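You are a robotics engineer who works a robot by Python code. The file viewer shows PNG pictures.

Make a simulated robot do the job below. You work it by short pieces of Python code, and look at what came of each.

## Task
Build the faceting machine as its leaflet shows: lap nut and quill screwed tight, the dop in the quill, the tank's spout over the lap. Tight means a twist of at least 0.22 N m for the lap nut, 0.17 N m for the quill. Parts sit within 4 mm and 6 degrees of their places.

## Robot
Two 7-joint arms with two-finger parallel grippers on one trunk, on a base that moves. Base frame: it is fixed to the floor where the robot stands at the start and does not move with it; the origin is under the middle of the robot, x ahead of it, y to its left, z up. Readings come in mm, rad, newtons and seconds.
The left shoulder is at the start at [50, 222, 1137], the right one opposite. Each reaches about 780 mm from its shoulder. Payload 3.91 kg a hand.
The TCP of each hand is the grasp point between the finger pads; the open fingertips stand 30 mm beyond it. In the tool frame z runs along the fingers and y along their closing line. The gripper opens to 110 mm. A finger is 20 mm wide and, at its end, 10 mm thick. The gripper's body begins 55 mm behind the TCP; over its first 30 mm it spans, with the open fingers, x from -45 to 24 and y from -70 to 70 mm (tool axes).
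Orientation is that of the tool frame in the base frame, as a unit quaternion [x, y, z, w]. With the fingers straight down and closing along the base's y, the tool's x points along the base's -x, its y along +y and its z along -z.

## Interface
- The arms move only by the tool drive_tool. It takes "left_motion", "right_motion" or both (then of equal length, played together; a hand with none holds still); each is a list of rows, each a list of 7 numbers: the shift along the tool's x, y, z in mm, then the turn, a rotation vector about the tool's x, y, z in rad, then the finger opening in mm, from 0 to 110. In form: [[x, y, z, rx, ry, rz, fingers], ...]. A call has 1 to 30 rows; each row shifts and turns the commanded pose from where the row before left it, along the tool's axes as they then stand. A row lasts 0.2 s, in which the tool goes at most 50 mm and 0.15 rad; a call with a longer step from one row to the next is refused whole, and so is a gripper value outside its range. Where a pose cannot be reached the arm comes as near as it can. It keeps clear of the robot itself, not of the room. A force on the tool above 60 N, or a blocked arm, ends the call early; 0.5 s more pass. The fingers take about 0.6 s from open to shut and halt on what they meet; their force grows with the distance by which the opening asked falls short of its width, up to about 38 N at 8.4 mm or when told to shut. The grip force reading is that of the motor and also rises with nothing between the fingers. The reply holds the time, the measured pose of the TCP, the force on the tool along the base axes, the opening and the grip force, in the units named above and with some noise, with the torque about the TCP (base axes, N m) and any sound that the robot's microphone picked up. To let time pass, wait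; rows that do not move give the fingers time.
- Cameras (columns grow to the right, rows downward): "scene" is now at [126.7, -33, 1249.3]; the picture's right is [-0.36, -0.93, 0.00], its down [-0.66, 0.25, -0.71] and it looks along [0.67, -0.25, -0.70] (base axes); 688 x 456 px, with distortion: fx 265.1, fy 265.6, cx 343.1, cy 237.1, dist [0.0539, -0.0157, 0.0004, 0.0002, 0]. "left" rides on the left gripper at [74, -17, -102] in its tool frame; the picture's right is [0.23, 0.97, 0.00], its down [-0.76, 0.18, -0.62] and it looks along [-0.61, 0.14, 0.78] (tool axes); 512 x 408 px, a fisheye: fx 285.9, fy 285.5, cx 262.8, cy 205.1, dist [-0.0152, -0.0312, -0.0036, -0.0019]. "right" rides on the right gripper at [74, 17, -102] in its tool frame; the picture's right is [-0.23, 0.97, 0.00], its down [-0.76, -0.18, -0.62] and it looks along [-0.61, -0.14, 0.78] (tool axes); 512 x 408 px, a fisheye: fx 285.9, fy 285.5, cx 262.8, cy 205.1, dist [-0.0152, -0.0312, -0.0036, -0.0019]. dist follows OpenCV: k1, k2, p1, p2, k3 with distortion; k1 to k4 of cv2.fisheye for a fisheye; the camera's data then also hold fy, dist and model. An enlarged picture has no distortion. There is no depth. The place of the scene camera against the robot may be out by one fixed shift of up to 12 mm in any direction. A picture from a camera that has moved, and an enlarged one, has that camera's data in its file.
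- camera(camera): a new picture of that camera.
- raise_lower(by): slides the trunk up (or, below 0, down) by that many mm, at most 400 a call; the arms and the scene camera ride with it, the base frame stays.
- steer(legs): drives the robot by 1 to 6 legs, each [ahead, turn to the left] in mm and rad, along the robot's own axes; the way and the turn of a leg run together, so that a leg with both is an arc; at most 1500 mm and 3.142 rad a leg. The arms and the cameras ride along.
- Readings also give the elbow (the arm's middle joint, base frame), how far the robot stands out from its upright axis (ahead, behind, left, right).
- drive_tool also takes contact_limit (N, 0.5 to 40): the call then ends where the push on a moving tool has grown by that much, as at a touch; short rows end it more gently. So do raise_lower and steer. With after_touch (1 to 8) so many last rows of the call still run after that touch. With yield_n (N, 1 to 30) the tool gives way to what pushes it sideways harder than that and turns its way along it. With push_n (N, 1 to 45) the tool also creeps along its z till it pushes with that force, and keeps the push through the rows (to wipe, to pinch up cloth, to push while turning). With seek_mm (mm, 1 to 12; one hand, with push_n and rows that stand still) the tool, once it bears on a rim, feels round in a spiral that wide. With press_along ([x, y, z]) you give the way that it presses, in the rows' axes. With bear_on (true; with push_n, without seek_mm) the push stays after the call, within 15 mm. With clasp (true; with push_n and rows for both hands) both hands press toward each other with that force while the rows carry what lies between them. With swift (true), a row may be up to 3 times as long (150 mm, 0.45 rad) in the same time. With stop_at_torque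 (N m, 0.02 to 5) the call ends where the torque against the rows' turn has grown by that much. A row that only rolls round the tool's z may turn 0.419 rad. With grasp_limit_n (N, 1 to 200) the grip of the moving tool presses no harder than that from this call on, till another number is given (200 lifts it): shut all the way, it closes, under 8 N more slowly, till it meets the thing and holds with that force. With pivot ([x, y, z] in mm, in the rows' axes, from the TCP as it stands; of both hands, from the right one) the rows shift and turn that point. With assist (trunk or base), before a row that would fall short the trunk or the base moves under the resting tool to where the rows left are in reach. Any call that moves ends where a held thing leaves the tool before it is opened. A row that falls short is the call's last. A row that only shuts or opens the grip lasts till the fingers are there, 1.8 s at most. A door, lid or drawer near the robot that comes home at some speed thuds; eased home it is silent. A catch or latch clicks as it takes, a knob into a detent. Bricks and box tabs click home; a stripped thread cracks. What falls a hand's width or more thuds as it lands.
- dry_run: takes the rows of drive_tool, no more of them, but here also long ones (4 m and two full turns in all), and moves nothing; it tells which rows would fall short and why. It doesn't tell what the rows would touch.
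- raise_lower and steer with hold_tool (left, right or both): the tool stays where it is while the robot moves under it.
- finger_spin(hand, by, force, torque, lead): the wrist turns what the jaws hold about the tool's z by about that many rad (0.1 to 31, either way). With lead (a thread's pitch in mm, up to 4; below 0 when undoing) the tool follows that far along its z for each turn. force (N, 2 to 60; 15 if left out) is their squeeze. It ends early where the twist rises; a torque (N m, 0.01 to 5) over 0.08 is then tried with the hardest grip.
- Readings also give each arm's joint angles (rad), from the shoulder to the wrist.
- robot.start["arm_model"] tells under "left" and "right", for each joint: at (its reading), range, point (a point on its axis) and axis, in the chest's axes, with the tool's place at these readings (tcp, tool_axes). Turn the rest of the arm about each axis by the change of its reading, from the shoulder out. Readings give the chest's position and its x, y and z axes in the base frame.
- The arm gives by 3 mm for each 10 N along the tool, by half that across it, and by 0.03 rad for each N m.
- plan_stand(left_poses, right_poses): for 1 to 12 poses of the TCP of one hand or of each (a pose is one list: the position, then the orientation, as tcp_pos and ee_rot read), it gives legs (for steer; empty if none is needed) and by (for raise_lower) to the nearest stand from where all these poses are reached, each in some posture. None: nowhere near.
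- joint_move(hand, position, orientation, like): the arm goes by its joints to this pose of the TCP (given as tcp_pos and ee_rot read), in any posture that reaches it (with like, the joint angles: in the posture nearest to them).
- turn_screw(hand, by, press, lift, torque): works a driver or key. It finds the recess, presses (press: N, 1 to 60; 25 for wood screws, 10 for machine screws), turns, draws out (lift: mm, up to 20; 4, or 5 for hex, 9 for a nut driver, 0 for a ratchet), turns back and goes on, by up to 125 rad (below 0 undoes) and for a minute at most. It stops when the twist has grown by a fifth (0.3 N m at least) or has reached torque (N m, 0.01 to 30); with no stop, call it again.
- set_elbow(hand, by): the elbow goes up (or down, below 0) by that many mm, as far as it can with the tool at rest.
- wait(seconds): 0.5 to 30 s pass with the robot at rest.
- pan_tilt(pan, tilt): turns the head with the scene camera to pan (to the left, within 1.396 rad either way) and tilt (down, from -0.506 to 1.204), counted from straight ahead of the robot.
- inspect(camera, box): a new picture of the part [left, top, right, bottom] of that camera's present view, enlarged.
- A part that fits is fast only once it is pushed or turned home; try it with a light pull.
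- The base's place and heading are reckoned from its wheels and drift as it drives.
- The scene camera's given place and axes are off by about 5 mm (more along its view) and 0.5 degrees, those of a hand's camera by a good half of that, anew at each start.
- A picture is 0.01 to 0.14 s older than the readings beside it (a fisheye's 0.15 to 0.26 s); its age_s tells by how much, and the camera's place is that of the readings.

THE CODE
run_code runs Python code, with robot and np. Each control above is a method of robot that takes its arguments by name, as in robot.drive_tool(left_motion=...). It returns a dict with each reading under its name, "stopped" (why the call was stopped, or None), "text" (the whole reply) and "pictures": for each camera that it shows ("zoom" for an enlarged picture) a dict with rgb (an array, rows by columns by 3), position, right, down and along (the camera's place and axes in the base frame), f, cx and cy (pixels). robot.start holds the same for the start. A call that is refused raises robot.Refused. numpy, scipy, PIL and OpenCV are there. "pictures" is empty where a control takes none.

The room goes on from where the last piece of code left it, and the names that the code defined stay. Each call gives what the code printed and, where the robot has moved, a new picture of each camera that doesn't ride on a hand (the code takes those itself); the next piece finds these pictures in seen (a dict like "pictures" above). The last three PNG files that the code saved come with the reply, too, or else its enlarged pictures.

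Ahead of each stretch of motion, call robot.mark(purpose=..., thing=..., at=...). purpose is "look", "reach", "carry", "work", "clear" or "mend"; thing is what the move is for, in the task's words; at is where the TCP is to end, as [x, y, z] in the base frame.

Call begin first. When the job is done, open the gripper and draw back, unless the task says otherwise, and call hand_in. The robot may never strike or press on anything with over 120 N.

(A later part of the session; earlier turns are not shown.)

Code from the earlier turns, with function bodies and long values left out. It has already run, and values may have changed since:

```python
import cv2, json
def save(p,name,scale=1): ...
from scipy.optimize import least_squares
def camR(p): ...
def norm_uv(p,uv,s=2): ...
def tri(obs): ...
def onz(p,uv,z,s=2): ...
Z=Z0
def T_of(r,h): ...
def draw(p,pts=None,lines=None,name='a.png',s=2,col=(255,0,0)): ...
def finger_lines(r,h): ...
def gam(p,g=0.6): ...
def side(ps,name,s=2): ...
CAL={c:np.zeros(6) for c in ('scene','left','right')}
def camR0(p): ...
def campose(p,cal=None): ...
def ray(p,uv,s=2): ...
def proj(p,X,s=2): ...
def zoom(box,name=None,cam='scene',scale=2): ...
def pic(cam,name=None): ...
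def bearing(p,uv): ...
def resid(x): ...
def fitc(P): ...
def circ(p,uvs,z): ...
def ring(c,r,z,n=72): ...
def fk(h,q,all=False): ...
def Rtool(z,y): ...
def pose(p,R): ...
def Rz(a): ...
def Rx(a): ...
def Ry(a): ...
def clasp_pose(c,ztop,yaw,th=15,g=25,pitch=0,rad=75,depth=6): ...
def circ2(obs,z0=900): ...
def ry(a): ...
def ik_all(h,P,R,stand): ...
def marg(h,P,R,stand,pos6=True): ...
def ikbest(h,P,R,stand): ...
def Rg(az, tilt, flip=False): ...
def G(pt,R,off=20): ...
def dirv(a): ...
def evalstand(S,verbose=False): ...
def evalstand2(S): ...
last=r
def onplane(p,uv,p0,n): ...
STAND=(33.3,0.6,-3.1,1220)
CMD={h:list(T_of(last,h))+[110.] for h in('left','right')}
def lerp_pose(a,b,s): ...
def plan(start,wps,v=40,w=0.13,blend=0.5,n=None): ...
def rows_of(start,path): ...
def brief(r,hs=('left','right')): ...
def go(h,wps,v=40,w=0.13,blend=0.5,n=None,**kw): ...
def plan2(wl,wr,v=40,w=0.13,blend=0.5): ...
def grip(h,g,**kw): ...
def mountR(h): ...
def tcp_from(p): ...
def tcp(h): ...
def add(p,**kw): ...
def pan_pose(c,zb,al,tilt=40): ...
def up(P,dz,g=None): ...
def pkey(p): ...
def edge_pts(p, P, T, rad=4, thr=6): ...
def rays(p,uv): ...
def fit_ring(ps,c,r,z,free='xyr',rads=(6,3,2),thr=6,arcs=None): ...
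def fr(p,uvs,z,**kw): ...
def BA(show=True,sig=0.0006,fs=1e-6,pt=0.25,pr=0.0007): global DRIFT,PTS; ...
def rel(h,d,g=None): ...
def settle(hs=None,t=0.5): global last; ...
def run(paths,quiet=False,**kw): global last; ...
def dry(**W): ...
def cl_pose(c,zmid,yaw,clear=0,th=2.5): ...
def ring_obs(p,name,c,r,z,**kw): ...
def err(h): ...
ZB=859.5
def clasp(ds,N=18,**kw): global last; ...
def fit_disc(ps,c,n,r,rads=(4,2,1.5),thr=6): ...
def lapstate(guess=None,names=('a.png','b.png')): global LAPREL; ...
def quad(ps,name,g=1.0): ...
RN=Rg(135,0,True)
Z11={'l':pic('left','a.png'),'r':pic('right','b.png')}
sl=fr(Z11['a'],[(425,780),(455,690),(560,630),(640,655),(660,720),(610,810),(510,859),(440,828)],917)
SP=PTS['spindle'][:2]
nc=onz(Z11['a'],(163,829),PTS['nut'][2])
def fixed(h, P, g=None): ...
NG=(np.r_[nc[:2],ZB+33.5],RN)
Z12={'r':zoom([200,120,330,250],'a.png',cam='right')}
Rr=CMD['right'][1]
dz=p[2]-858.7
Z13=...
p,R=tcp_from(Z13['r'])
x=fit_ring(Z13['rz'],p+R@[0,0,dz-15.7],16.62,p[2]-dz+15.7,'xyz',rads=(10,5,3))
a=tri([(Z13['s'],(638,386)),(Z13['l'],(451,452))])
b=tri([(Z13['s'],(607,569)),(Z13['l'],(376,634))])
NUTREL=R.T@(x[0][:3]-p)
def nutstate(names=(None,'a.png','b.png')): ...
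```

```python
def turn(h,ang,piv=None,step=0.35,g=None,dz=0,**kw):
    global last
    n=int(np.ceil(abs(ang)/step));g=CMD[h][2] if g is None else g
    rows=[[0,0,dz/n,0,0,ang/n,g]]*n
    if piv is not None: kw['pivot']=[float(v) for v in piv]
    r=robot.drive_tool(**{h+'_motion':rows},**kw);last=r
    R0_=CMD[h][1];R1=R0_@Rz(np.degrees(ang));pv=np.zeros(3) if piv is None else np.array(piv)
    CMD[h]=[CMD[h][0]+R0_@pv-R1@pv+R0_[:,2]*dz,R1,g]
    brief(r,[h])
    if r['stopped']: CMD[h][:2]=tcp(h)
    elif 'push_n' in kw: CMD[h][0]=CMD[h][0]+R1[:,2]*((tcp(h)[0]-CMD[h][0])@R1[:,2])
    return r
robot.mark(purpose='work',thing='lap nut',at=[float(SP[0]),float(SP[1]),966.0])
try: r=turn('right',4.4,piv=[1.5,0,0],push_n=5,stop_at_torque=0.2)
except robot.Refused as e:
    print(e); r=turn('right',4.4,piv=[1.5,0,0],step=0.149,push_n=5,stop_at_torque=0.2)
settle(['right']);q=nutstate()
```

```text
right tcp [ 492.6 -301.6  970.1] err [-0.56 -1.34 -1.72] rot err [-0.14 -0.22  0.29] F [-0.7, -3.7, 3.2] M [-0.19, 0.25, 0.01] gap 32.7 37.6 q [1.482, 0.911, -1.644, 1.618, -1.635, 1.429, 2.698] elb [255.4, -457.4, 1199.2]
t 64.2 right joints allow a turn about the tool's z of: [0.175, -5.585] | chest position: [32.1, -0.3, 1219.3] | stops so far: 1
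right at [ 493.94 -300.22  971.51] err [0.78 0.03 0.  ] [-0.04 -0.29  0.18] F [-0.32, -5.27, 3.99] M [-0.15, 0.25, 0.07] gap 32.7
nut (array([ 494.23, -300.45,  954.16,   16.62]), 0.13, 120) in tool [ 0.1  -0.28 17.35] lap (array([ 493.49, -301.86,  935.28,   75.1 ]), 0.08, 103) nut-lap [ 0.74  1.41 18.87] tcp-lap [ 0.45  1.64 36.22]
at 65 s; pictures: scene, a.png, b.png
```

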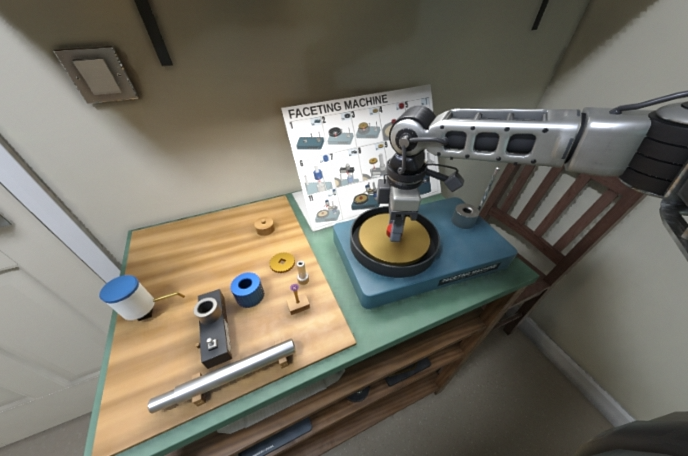

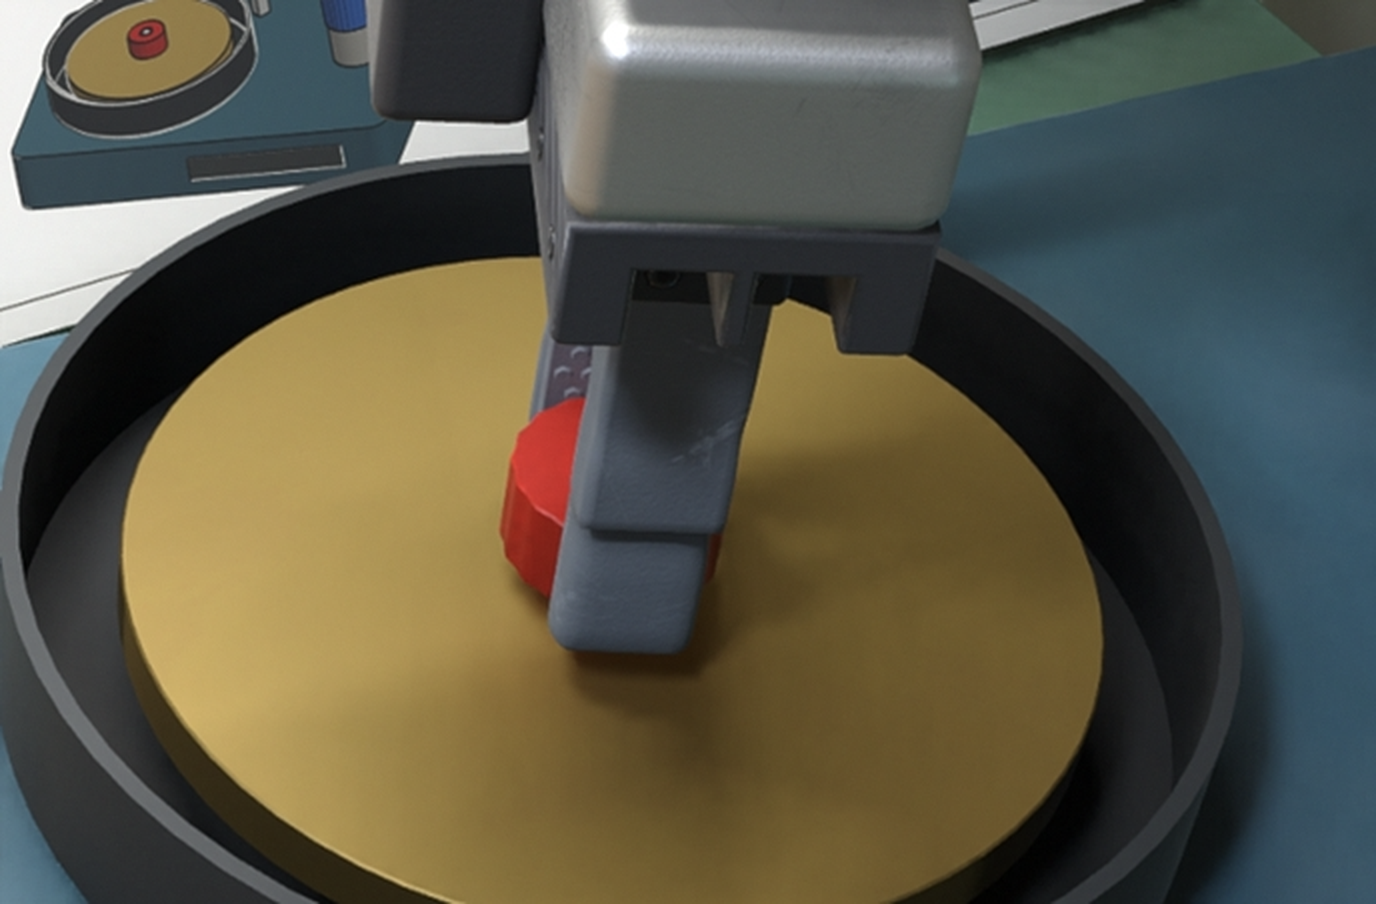

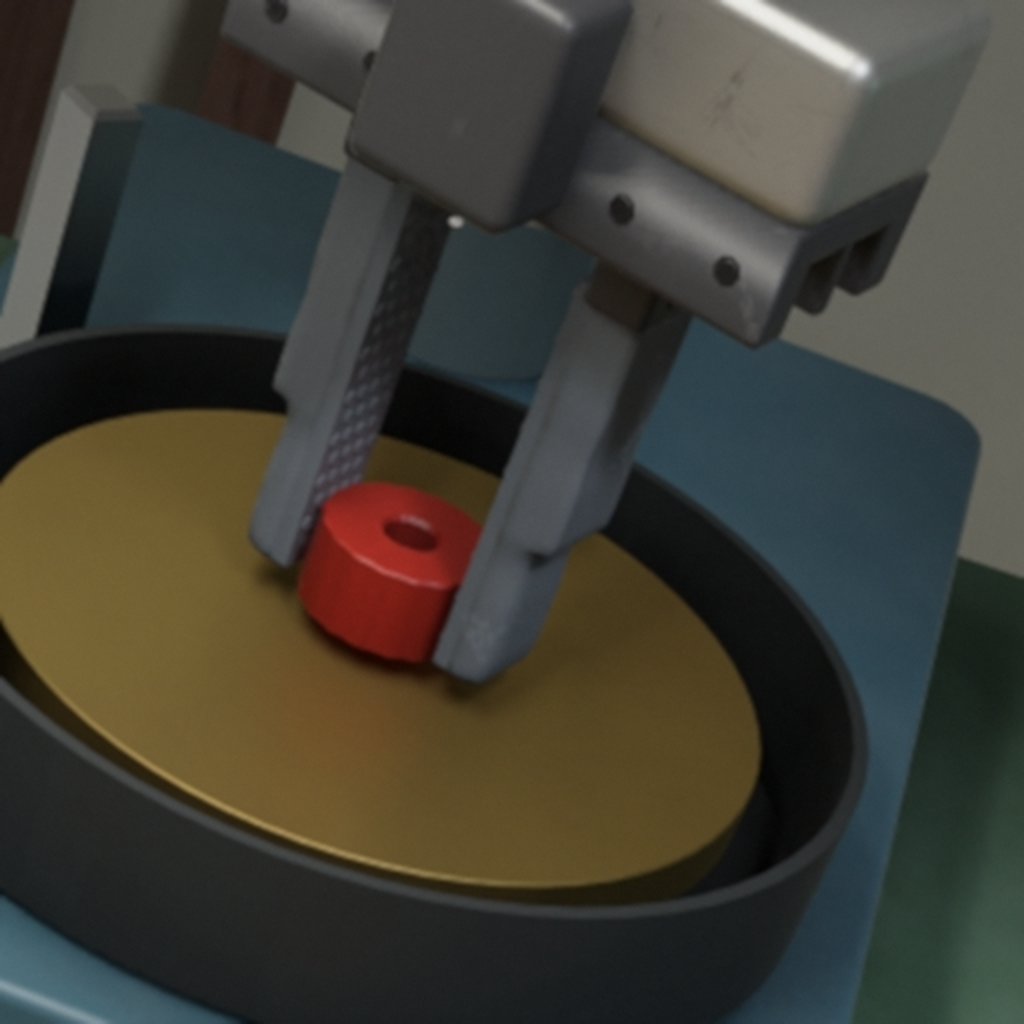

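```python
r=grip('right',42,quiet=True)
R0_=CMD['right'][1];p0=CMD['right'][0]
path=[(p0+np.array([-0.55,-2.0,0.8])*min(1,(i+1)/1),R0_@Rz(-np.degrees(0.4*i)),42) for i in range(9)]
r=run({'right':path});settle(['right']);q=nutstate((None,None,None))
off=(tcp('right')[0]-q[2][:3])[:2]
if np.linalg.norm(off)<1.0:
    r=robot.finger_spin(hand='right',by=26,force=15,torque=0.36,lead=1.5);last=r;print(r['text'])
    settle();CMD['right']=list(tcp('right'))+[last['right_finger_gap']];q=nutstate()
```

```text
right tcp [ 494.1 -302.7  967.7] err [ 1.49 -0.44 -4.6 ] rot err [0.25 0.03 0.24] F [0.1, -0.8, -0.7] M [0.04, -0.01, 0.04] gap 41.9 0.2 q [1.497, 0.913, -1.672, 1.616, -1.621, 1.408, -0.506] elb [257.2, -461.3, 1205.2]
t 68.0 right joints allow a turn about the tool's z of: [3.491, -2.443] | chest position: [31.9, -0.4, 1220.8] | stops so far: 1
right at [ 492.43 -300.98  969.2 ] err [-0.18  1.28 -3.11] [ 0.11 -0.23  0.15] F [-0.04, 0.21, 0.0] M [-0.02, -0.01, 0.02] gap 41.9
nut (array([ 492.62, -300.83,  954.86,   16.62]), 0.13, 116) in tool [ 0.17  0.08 14.34] lap (array([ 492.41, -300.64,  934.61,   75.1 ]), 0.06, 102) nut-lap [ 0.21 -0.19 20.25] tcp-lap [ 0.02 -0.34 34.59]
clock: 124.8
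left_tcp_pos: [531.9, 270.4, 1198.3]
left_ee_rot: [0.587, -0.491, 0.492, 0.415]
left_wrist_force: [0.1, -0.1, 0.3]
left_mean force: [-0.02, 0.2, 0.0]
left_moment: [0.0, 0.01, 0.0]
left_finger_gap: 15.2
left_finger_force: 0.0
left_joint angles: [1.309, 1.271, -1.192, 1.433, -0.319, 1.23, -1.381]
left_elbow: [215.0, 490.0, 1201.3]
right_tcp_pos: [493.7, -300.3, 963.1]
right_ee_rot: [1.0, -0.028, 0.002, 0.0]
right_wrist_force: [-0.1, -0.8, -0.2]
right_mean force: [0.06, 0.2, 0.15]
right_moment: [0.02, 0.0, -0.02]
right_finger_gap: 50.9
right_finger_force: 0.1
right_joint angles: [1.096, 0.867, -1.121, 1.616, -1.873, 1.653, 0.668]
right_elbow: [244.2, -451.0, 1133.9]
trunk travel left (down, up): [-463.0, 19.0]
robot x, y, heading: [34.1, 1.2, -0.053]
stands out: [576.0, 293.0, 559.0, 509.0]
chest position: [32.0, -0.3, 1220.8]
chest axes: [[0.9985, -0.055, 0.0], [0.055, 0.9985, 0.0], [0.0, 0.0, 1.0]]
head pan, tilt: [-0.363, 0.777]
stops so far: 1
fingers rolled: 21.101
strokes: 10
stopped: the twist at the wrist rose to the torque asked for
nut (array([ 494.88, -302.11,  949.93,   16.62]), 0.13, 117) in tool [ 0.49  0.02 14.1 ] lap (array([ 494.67, -301.63,  934.13,   75.1 ]), 0.07, 97) nut-lap [ 0.21 -0.48 15.8 ] tcp-lap [-0.34 -0.4  29.9 ]
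at 125 s; pictures: scene, a.png, b.png
```

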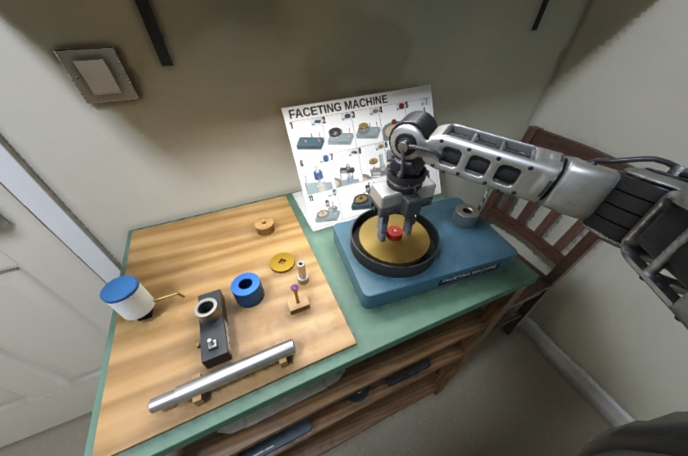

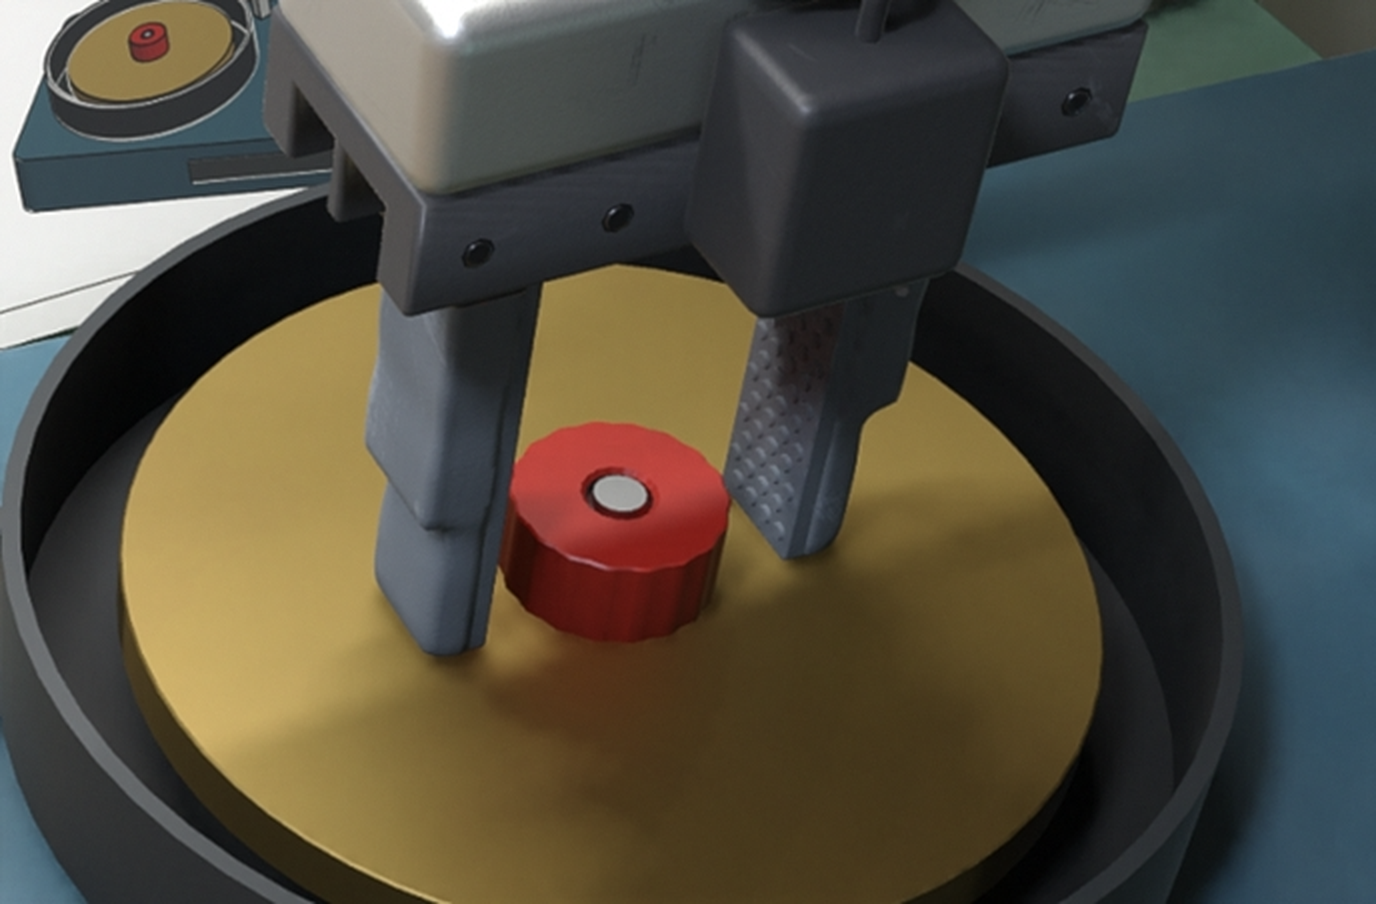

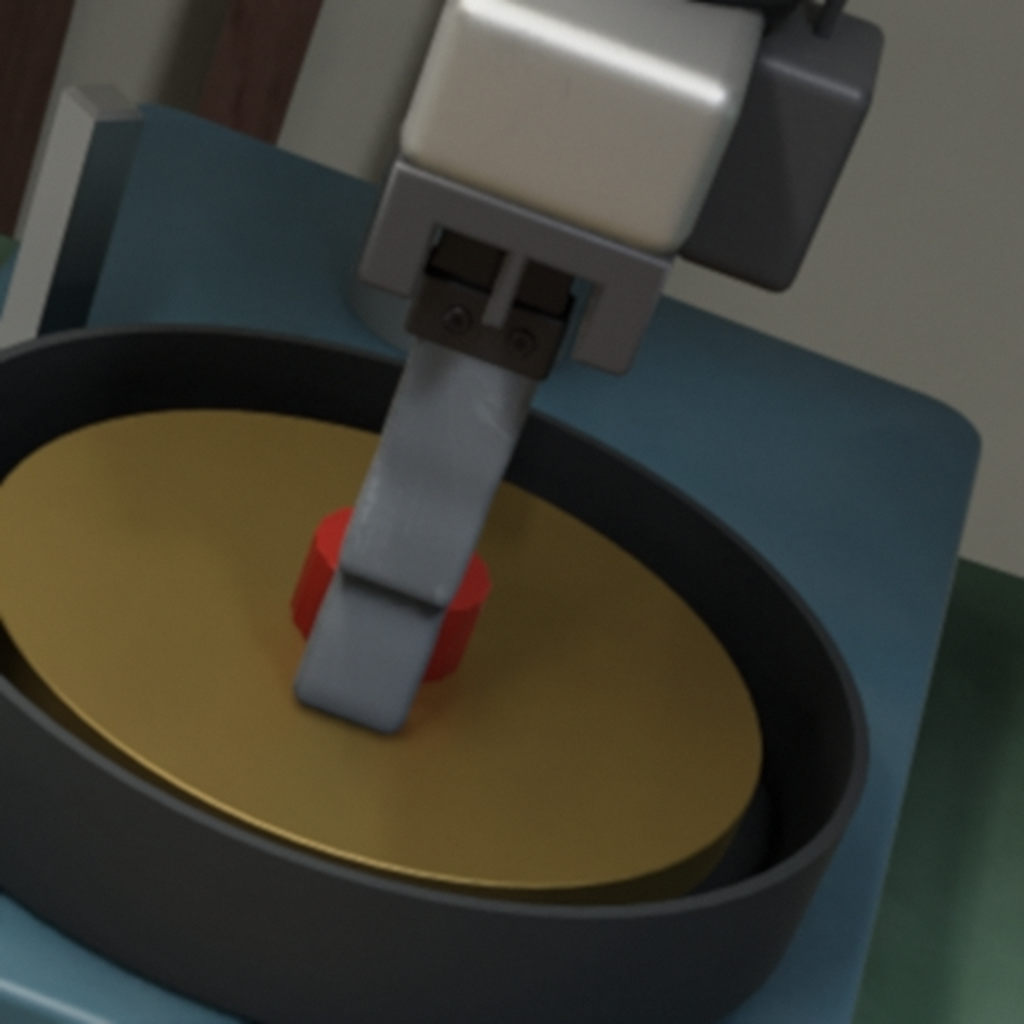

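```python
def campose(p,cal=None):
    c=(cal or CAL)[p['cam']]; R=camR0(p)
    o,R=np.array(p['position'],float)+R@c[:3], R@cv2.Rodrigues(np.array(c[3:],float))[0]
    if cal is None and p.get('old'): Rd=Rz(DRIFT[2]);o=Rd@o+[DRIFT[0],DRIFT[1],0];R=Rd@R
    return o,R
def fit_cyl(ps,A,B,r,free_r=False,rads=(8,4,2),thr=4,spans=None):
    A=np.array(A,float);B=np.array(B,float)
    for rad in rads:
        ax=(B-A)/np.linalg.norm(B-A);e1=np.cross(ax,[0.3,0.5,0.8]);e1/=np.linalg.norm(e1);e2=np.cross(ax,e1);RS=[]
        for j,p in enumerate(ps):
            o,_=campose(p);v=o-A;v-=ax*(v@ax);D=np.linalg.norm(v);v/=D;w=np.cross(ax,v)
            s=np.linspace(*(spans[j] if spans else (0,1)),40)[:,None]
            for sg in (1,-1):
                P=A+(B-A)*s+r*(v*r/D+sg*w*np.sqrt(1-(r/D)**2))
                uv,ok=edge_pts(p,P,np.tile(ax,(40,1)),rad,thr)
                if ok.any(): RS.append(rays(p,uv[ok]))
        def unp(x): return A+e1*x[0]+e2*x[1],B+e1*x[2]+e2*x[3],r+(x[4] if free_r else 0)
        def f(x):
            a,b,rr=unp(x);u=(b-a)/np.linalg.norm(b-a);out=[]
            for o,d in RS:
                nn=np.cross(d,u);nn/=np.linalg.norm(nn,axis=1,keepdims=True);out.append(np.abs(nn@(a-o))-rr)
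            return np.concatenate(out+[x*1e-3])
        so=least_squares(f,np.zeros(5),loss='soft_l1',f_scale=0.3);so=least_squares(f,so.x,loss='cauchy',f_scale=0.3);A,B,r=unp(so.x)
    return A,B,round(float(r),2),round(float(np.median(np.abs(so.fun))),2),len(so.fun)
Z14={'s':zoom([140,320,310,425],'a.png')}
M=fit_cyl([Z['c'],Z['r3'],Z['l3'],Z11['b'],Z14['s']],[374.5,-30,880],[373,135,885],12.5,True);print(M)
MA,MB=M[:2];ax=(MB-MA)/np.linalg.norm(MB-MA)
print(tri([(Z['r3'],(66,505)),(Z['c'],(1191,459)),(Z['l3'],(95,362))]),tri([(Z['r3'],(633,378)),(Z['c'],(146,782)),(Z['l3'],(931,553))]))
SK=PTS['socket']
for be in (30,40):
    Rp=Rg(270,be,True)
    print(be,ikbest('right',*G([374,64,882],Rp,19),STAND))
    for az in (90,100,115,130): print(az,ikbest('right',*G([488,-496,1020],Rg(az,90-be),19),STAND)[:2],round(marg('right',*G([488,-496,1180],Rg(az,90-be),19),STAND),2))
```

```text
(array([374.85, -29.99, 879.91]), array([375.51, 135.15, 880.76]), 12.47, 0.15, 278)
(array([374.68, -36.02, 879.68]), array([0.53, 0.67, 0.9 ])) (array([374.26, 176.76, 884.08]), array([0.77, 0.74, 0.17]))
30 (array([ 0.44,  0.12, -0.86,  1.84, -2.39,  1.57,  2.58]), np.float64(0.4226114095405826), array([ 189.02,  242.98, -263.07]))
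90 (array([ 0.58, -0.  ,  0.23,  1.6 ,  2.03,  1.62,  0.91]), np.float64(0.39086867458841157)) 0.32
100 (array([0.48, 0.05, 0.2 , 1.74, 2.19, 1.57, 0.79]), np.float64(0.4416221025197191)) 0.32
115 (array([0.37, 0.07, 0.25, 1.92, 2.43, 1.44, 0.57]), np.float64(0.4305029875525581)) 0.35
130 (array([ 0.4 , -0.15,  0.54,  2.03,  2.65,  1.22,  0.06]), np.float64(0.214855496583914)) 0.43
40 (array([ 0.35,  0.17, -0.78,  1.86, -2.29,  1.43,  2.46]), np.float64(0.5412913423896395), array([ 164.82,  257.8 , -272.97]))
90 (array([ 0.67, -0.05,  0.34,  1.6 ,  2.09,  1.66,  0.79]), np.float64(0.3426340522148721)) 0.25
100 (array([ 1.85,  1.01, -2.16,  1.73, -2.25,  1.64,  2.13]), np.float64(0.3699613093526173)) 0.28
115 (array([ 1.76,  1.18, -2.02,  1.88, -2.44,  1.54,  1.92]), np.float64(0.4247436232548094)) 0.32
130 (array([ 1.77,  1.33, -2.03,  1.98, -2.54,  1.33,  1.71]), np.float64(0.32699370883333634)) 0.46
at 125 s; pictures: a.png
```

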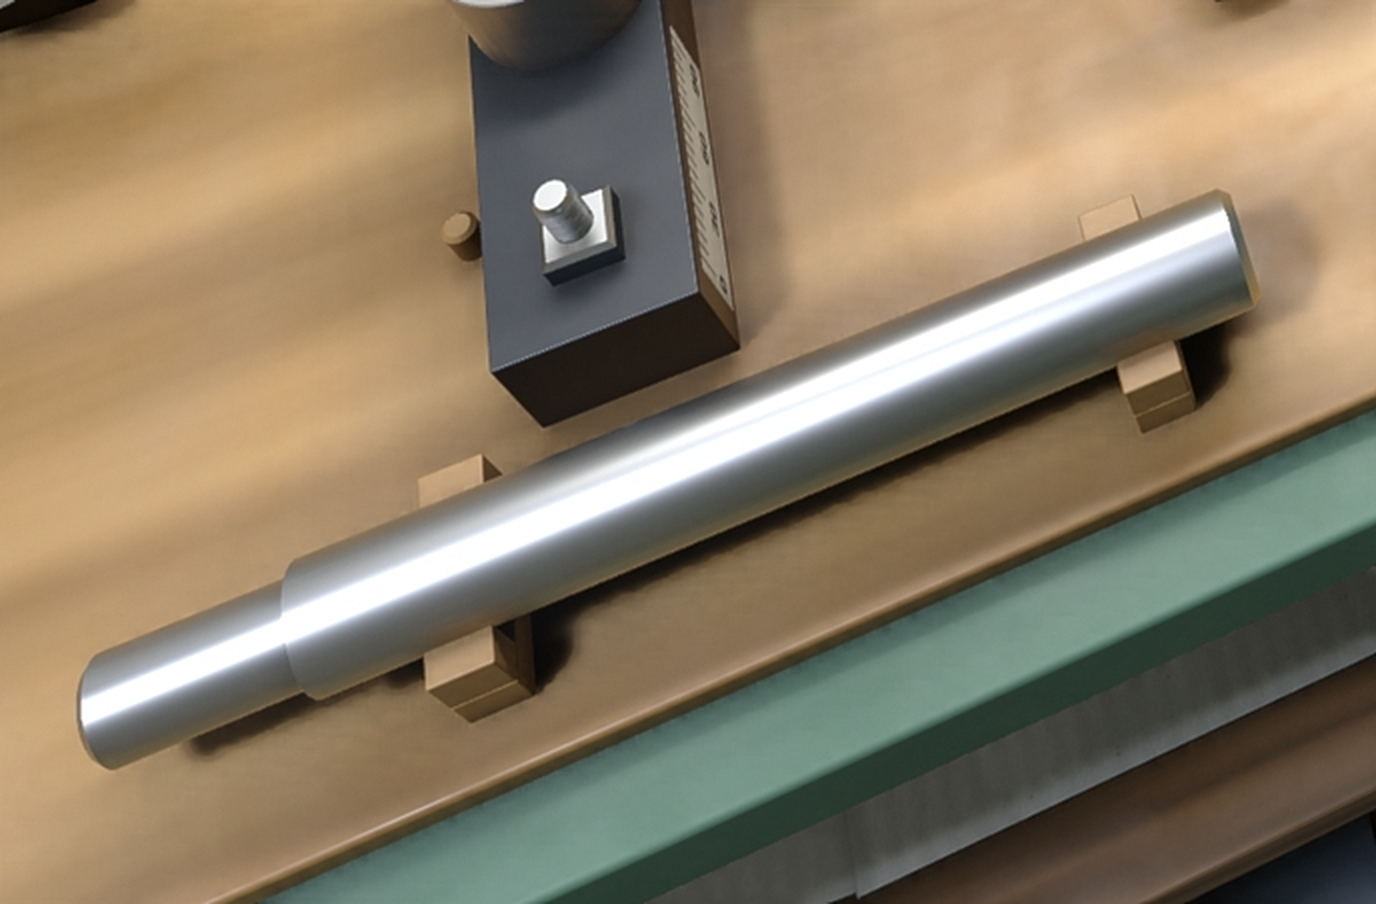

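```python
BE=35;AZ=100
RM=Rg(270,BE,True);MG=G([375.2,52,880.3],RM,19)
def mast_at(zg,xy=None,az=AZ): return G(np.r_[SK[:2] if xy is None else xy,zg],Rg(az,90-BE),19)
w1=[rel('right',[0,0,55],40),G([385,-40,985],Rg(280,30,True),19)+(36,),up(MG,75,35),up(MG,35,35)]
w2=[MG,up(MG,110),G([430,-200,1090],Rx(-50)@RM,19),mast_at(1110),mast_at(1082)]
t=dry(right=w1+w2+[mast_at(1033)]);print(t)
if t.startswith('every'):
    robot.mark(purpose='reach',thing='mast',at=list(map(float,MG[0])))
    r=go('right',w1,blend=0.5);settle(['right'])
    Z15={'r':pic('right','a.png'),'s':zoom([140,280,350,425],'b.png')}
    print(fit_cyl([Z15['r']],MA,MB,12.5,rads=(4,2,1.5)))
```

```text
every row is in reach
right tcp [376.   43.1 929.5] err [ 0.8   2.   -1.36] rot err [-0.03 -0.16 -0.3 ] F [0.0, 0.1, -0.5] M [-0.01, -0.05, 0.01] gap 36.8 0.0 q [0.761, 0.368, -1.155, 1.92, -2.079, 1.265, 2.805] elb [267.5, -326.5, 1019.4]
t 129.3 right joints allow a turn about the tool's z of: [0.524, -6.109] | chest position: [32.0, -0.3, 1220.8] | stops so far: 1
right at [375.73  43.6  930.7 ] err [ 0.53  2.5  -0.16] [-0.07 -0.18 -0.24] F [0.22, 0.31, 0.0] M [-0.02, 0.02, 0.0] gap 36.8
(array([375.38, -30.  , 880.68]), array([376.12, 135.15, 880.61]), 12.5, 0.14, 79)
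at 130 s; pictures: scene, a.png, b.png
```

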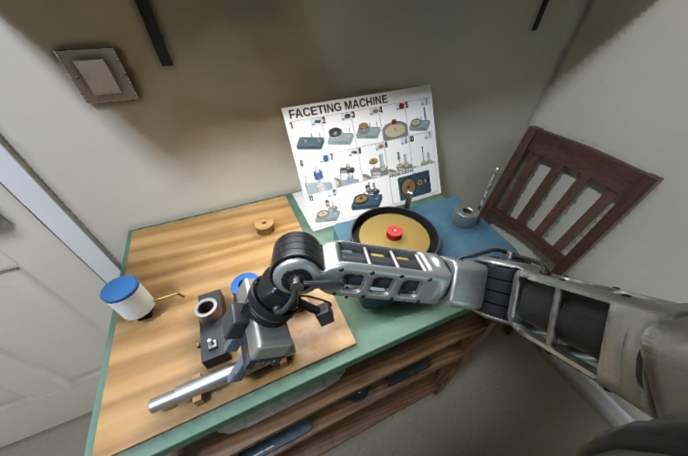

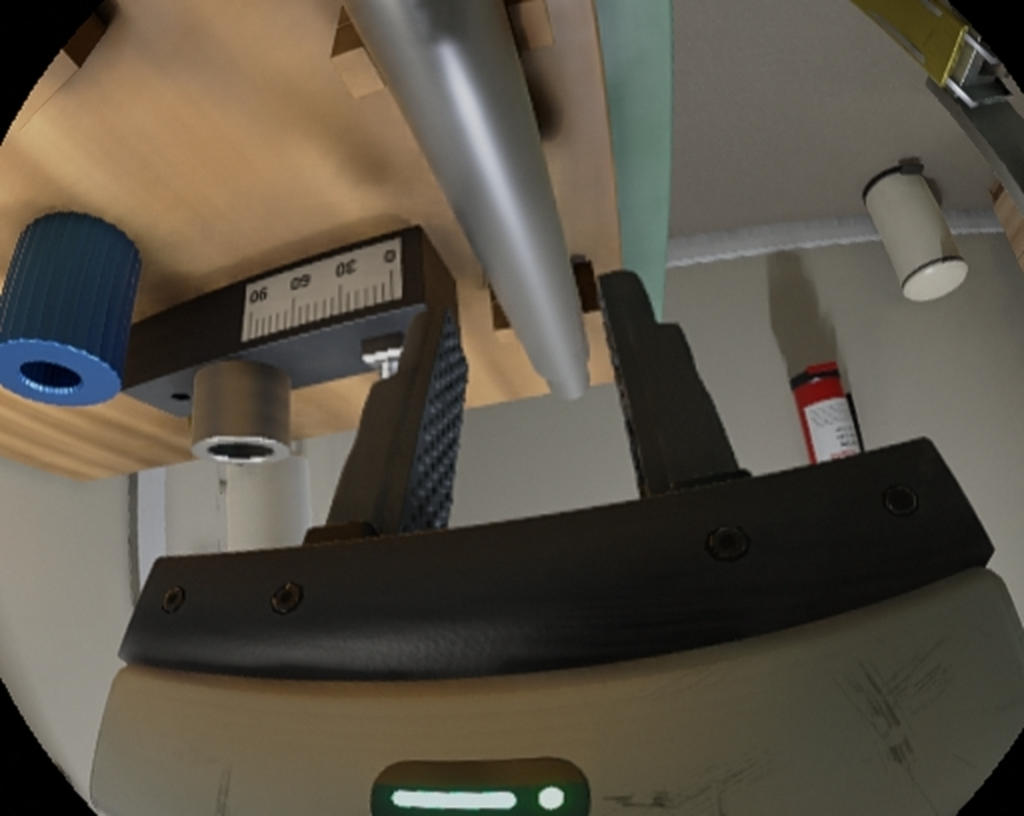

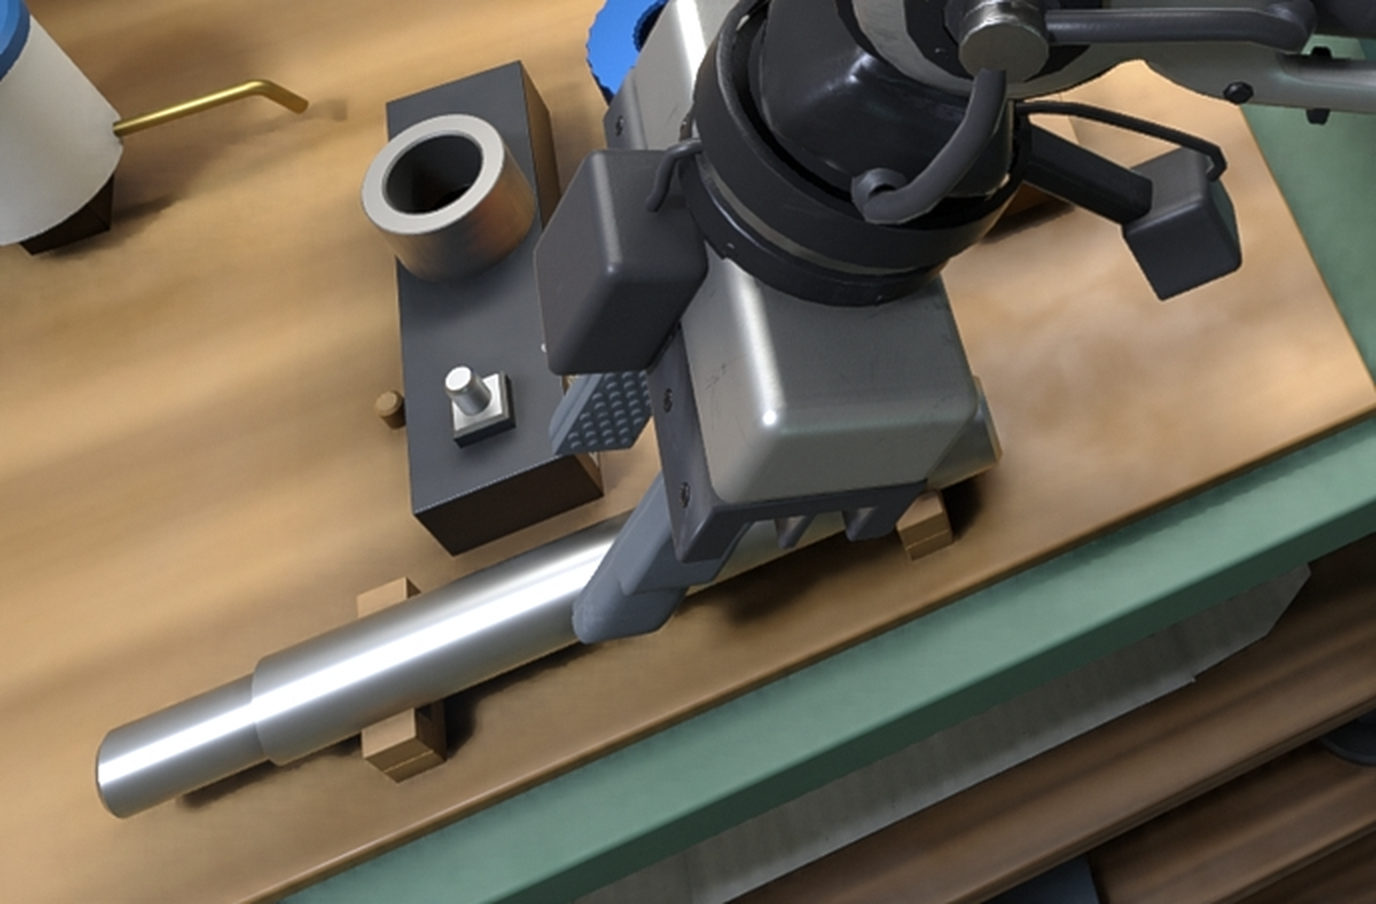

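```python
r=go('right',[(MG[0]+[0,-2,0],RM,33)],v=16,quiet=True)
r=grip('right',0)
settle(['right'])
Z16={'r':pic('right','a.png')};p,R=tcp_from(Z16['r'])
M=fit_cyl([Z16['r']],MA,MB,12.5,rads=(4,2,1.5),spans=[(0.15,1)]);print(M);MREL=[R.T@(np.array(a)-p) for a in M[:2]];print(MREL)
w2=[up(MG,105),G([430,-200,1095],Rx(-50)@RM,19),mast_at(1115),mast_at(1082)]
PP=plan(CMD['right'],w2,v=30,w=0.11,blend=0.7);print(len(PP),dry(right=PP))
tip=np.array([p+R@(RM.T@(np.array([375,178,880])-MG[0])) for p,R,g in PP]);print(tip)
```

```text
right tcp [377.3  38.9 895.8] err [ 2.1  -0.2  -0.06] rot err [-0.18 -0.16 -0.31] F [-1.6, 0.3, 0.7] M [0.0, 0.01, -0.01] gap 24.3 37.9 q [0.703, 0.38, -1.18, 1.862, -2.11, 1.194, 2.738] elb [253.6, -328.5, 1011.4]
t 131.5 left_mean force: [-0.1, 0.19, 0.31] | right_mean force: [-0.43, -0.13, 0.03] | right joints allow a turn about the tool's z of: [0.698, -6.283] | chest position: [31.9, -0.3, 1220.8] | stops so far: 1
right at [375.05  39.38 896.66] err [-0.15  0.28  0.79] [-0.08 -0.13 -0.27] F [-0.76, -0.21, 0.29] M [0.0, 0.03, 0.02] gap 24.3
(array([373.23, -29.91, 884.75]), array([379.52, 135.05, 874.52]), 12.5, 0.08, 74)
[array([ 63.63,   1.53, -29.9 ]), array([-65.79,  -3.96,  72.93])]
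25 every row is in reach
[[ 375.    176.21  891.12]
 [ 375.    176.7   917.06]
 [ 375.06  177.    946.42]
 [ 375.98  173.27  971.47]
 [ 379.67  156.3   982.7 ]
 [ 385.4   128.7   983.94]
 [ 391.47   98.24  983.86]
 [ 397.55   66.53  984.19]
 [ 403.63   33.66  985.11]
 [ 409.7    -0.28  986.74]
 [ 415.78  -35.24  989.16]
 [ 421.85  -71.14  992.39]
 [ 427.78 -107.86  995.34]
 [ 433.31 -145.18  995.  ]
 [ 438.65 -182.86  992.17]
 [ 444.11 -220.84  989.42]
 [ 449.74 -259.09  987.28]
 [ 455.55 -297.55  985.81]
 [ 461.54 -336.18  985.  ]
 [ 467.7  -374.93  984.88]
 [ 474.03 -413.73  985.45]
 [ 480.43 -451.93  986.21]
 [ 485.72 -482.84  981.67]
 [ 487.79 -494.72  965.51]
 [ 488.13 -496.66  956.  ]]
at 132 s; pictures: scene, a.png
```

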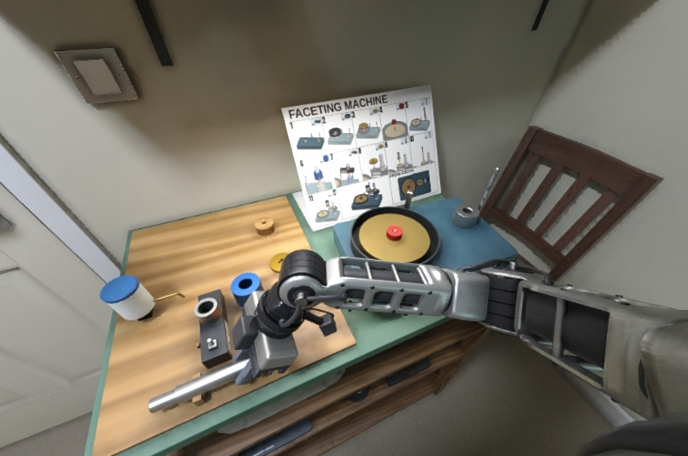

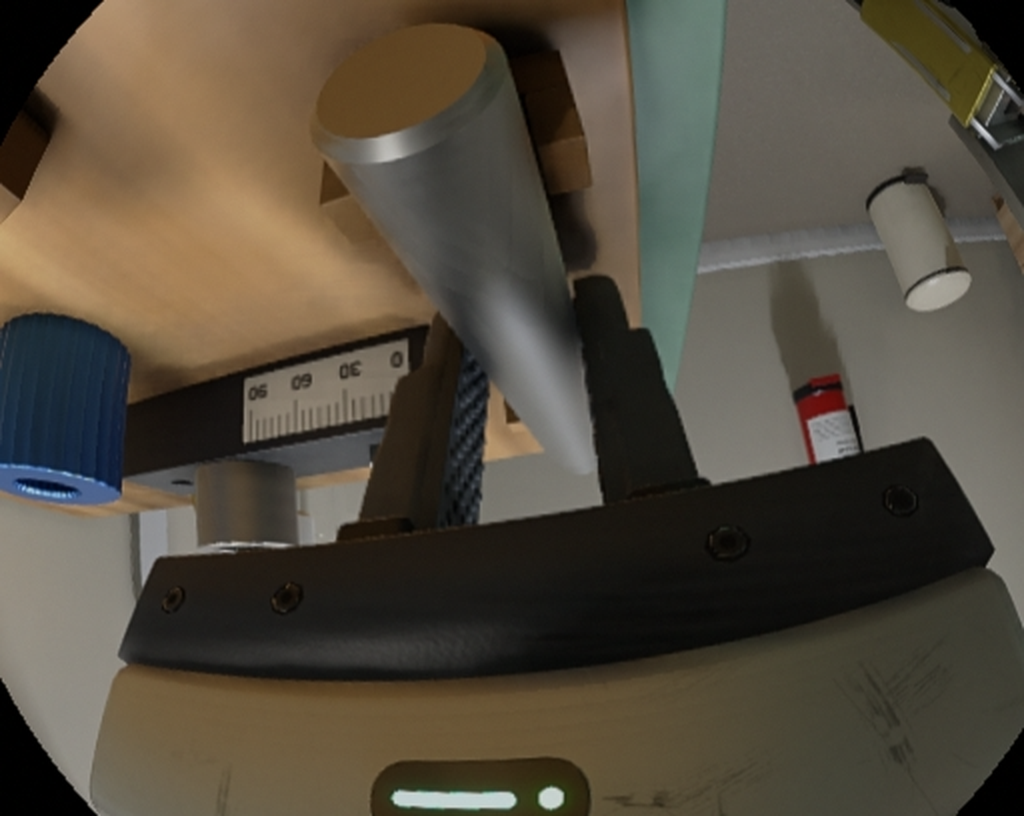

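```python
robot.mark(purpose='carry',thing='mast',at=list(map(float,mast_at(1033)[0])))
r=run({'right':PP});settle(['right'])
def boxat(cam,X,half):
    p=pic(cam);u=proj(p,X,1);lo=u.min(0)-half;hi=u.max(0)+half;H,Wd=p['rgb'].shape[:2]
    return [max(0,lo[0]),max(0,lo[1]),min(Wd,hi[0]),min(H,hi[1])]
def look(cam,X,half=15,name=None,g=1.0):
    z=zoom(boxat(cam,X,half),cam=cam)
    if name: save(gam(z,g),name,2)
    return z
XX=[np.r_[SK[:2],925],np.r_[SK[:2],1172]]
Z17={'r':pic('right','a.png'),'s':look('scene',XX,12,'b.png'),'l':look('left',XX,10,'c.png')}
```

```text
right tcp [ 484.4 -481.5 1092.1] err [-1.17 -0.5  -0.8 ] rot err [ 0.44  0.16 -0.28] F [-0.2, -0.3, -7.1] M [0.12, 0.01, 0.0] gap 24.3 37.9 q [2.054, 0.967, -2.278, 1.775, -2.19, 1.714, 2.108] elb [223.9, -468.0, 1293.0]
t 137.6 right joints allow a turn about the tool's z of: [1.047, -5.061] | chest position: [33.3, -1.4, 1221.0] | stops so far: 1
right at [ 483.69 -479.97 1091.18] err [-1.89  1.03 -1.72] [-0.05  0.07 -0.22] F [-0.11, -0.07, -7.54] M [0.13, 0.05, -0.01] gap 24.3
at 138 s; pictures: scene, a.png, b.png, c.png
```

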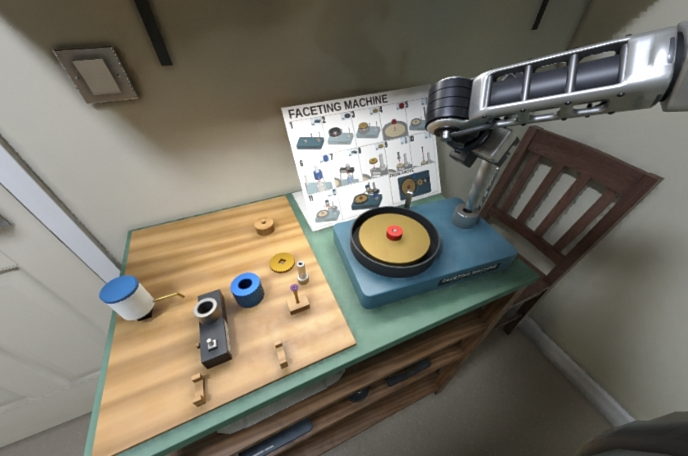

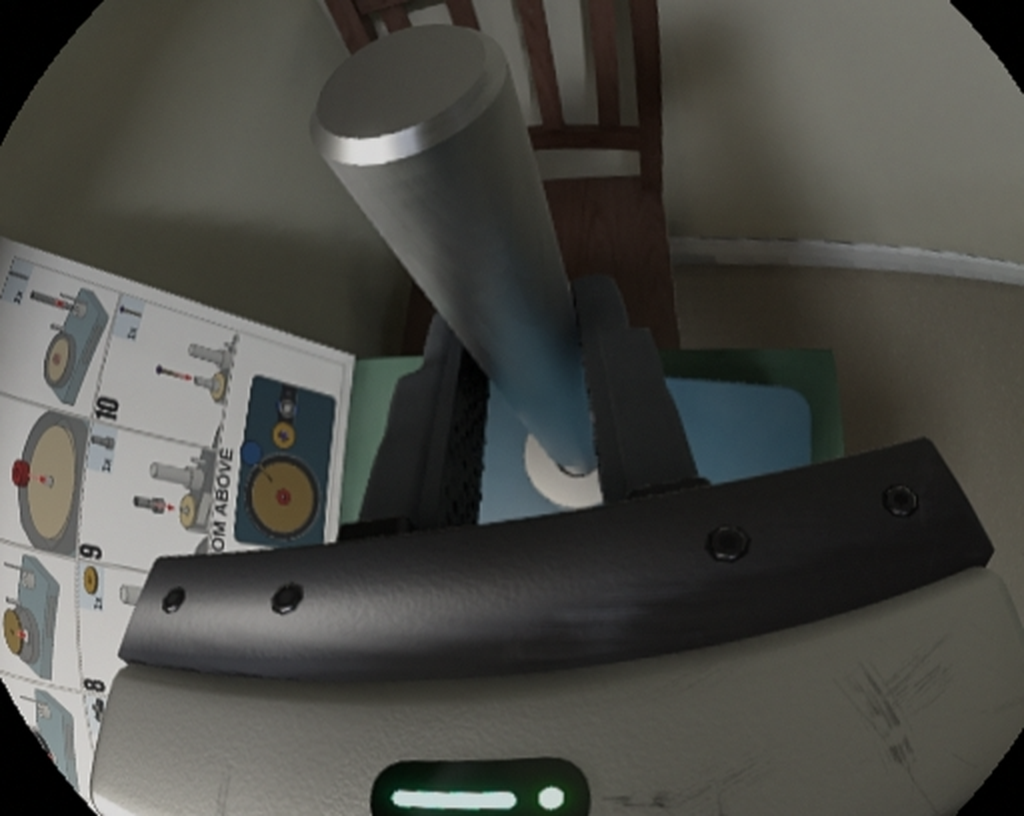

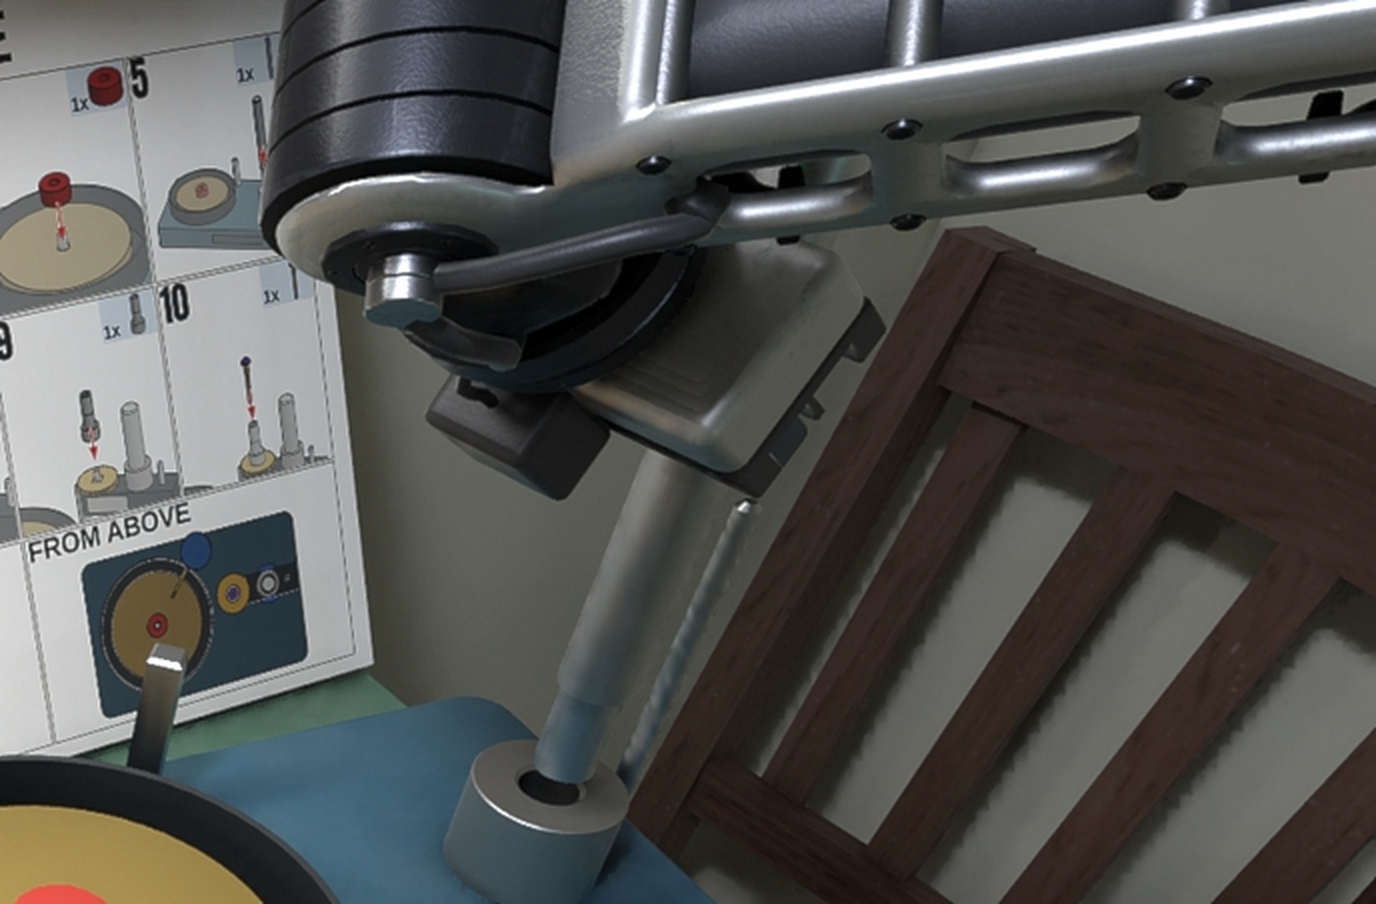

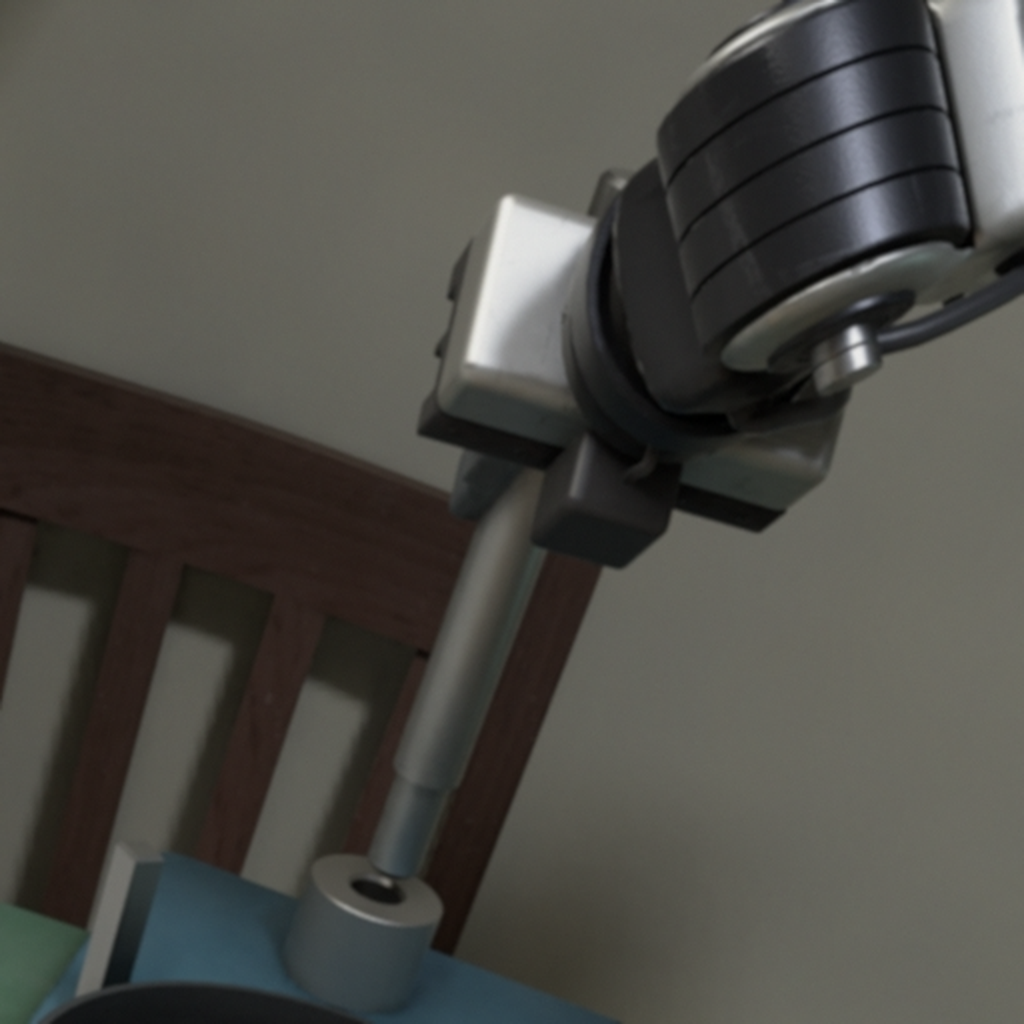

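```python
def shifted(p,d):
    q=dict(p);q['position']=np.array(p['position'],float)+d;return q
XX=[np.r_[SK[:2],930],np.r_[SK[:2],1050]]
s_=look('scene',XX,10);l_=look('left',XX,8);r_=zoom([240,190,320,270],cam='right')
AN=[]
for p,arc in ((s_,(-10,70)),(l_,(-30,30)),(r_,(0,120))):
    x=fit_ring(gam(p,0.7),SK,25.6,SK[2],'xy',rads=(6,3,2),thr=4);print(p['cam'],x)
    AN.append(shifted(gam(p,0.7),np.r_[SK[:2]-x[0][:2],0]))
Mb=fit_cyl(AN[:2],np.r_[SK[:2],992],np.r_[SK[:2],1045],12.5,rads=(8,4,2),thr=3);print('body',Mb)
Mt=fit_cyl(AN[:2],np.r_[SK[:2],958],np.r_[SK[:2],982],10,rads=(8,4,2),thr=3);print('tenon',Mt,SK)
for p,nm in zip(AN,'abc'):
    draw(p,lines=[ring(SK,25.6,SK[2]),ring(SK,10,956),ring(SK,12.5,988),ring(SK,12.5,1040)],name=nm+'.png')
```

```text
scene (array([ 488.  , -495.33,  942.72,   25.6 ]), 0.24, 95)
left (array([ 486.34, -491.84,  942.72,   25.6 ]), 0.27, 92)
right (array([ 488.03, -496.72,  942.72,   25.6 ]), 0.03, 50)
body (array([ 485.99, -495.17,  992.  ]), array([ 485.99, -495.22, 1045.  ]), 12.5, 0.05, 139)
tenon (array([ 486.04, -494.91,  958.  ]), array([ 486.04, -495.13,  982.  ]), 10.0, 0.13, 152) [ 488.27 -496.33  942.72]
at 138 s; pictures: a.png, b.png, c.png
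```

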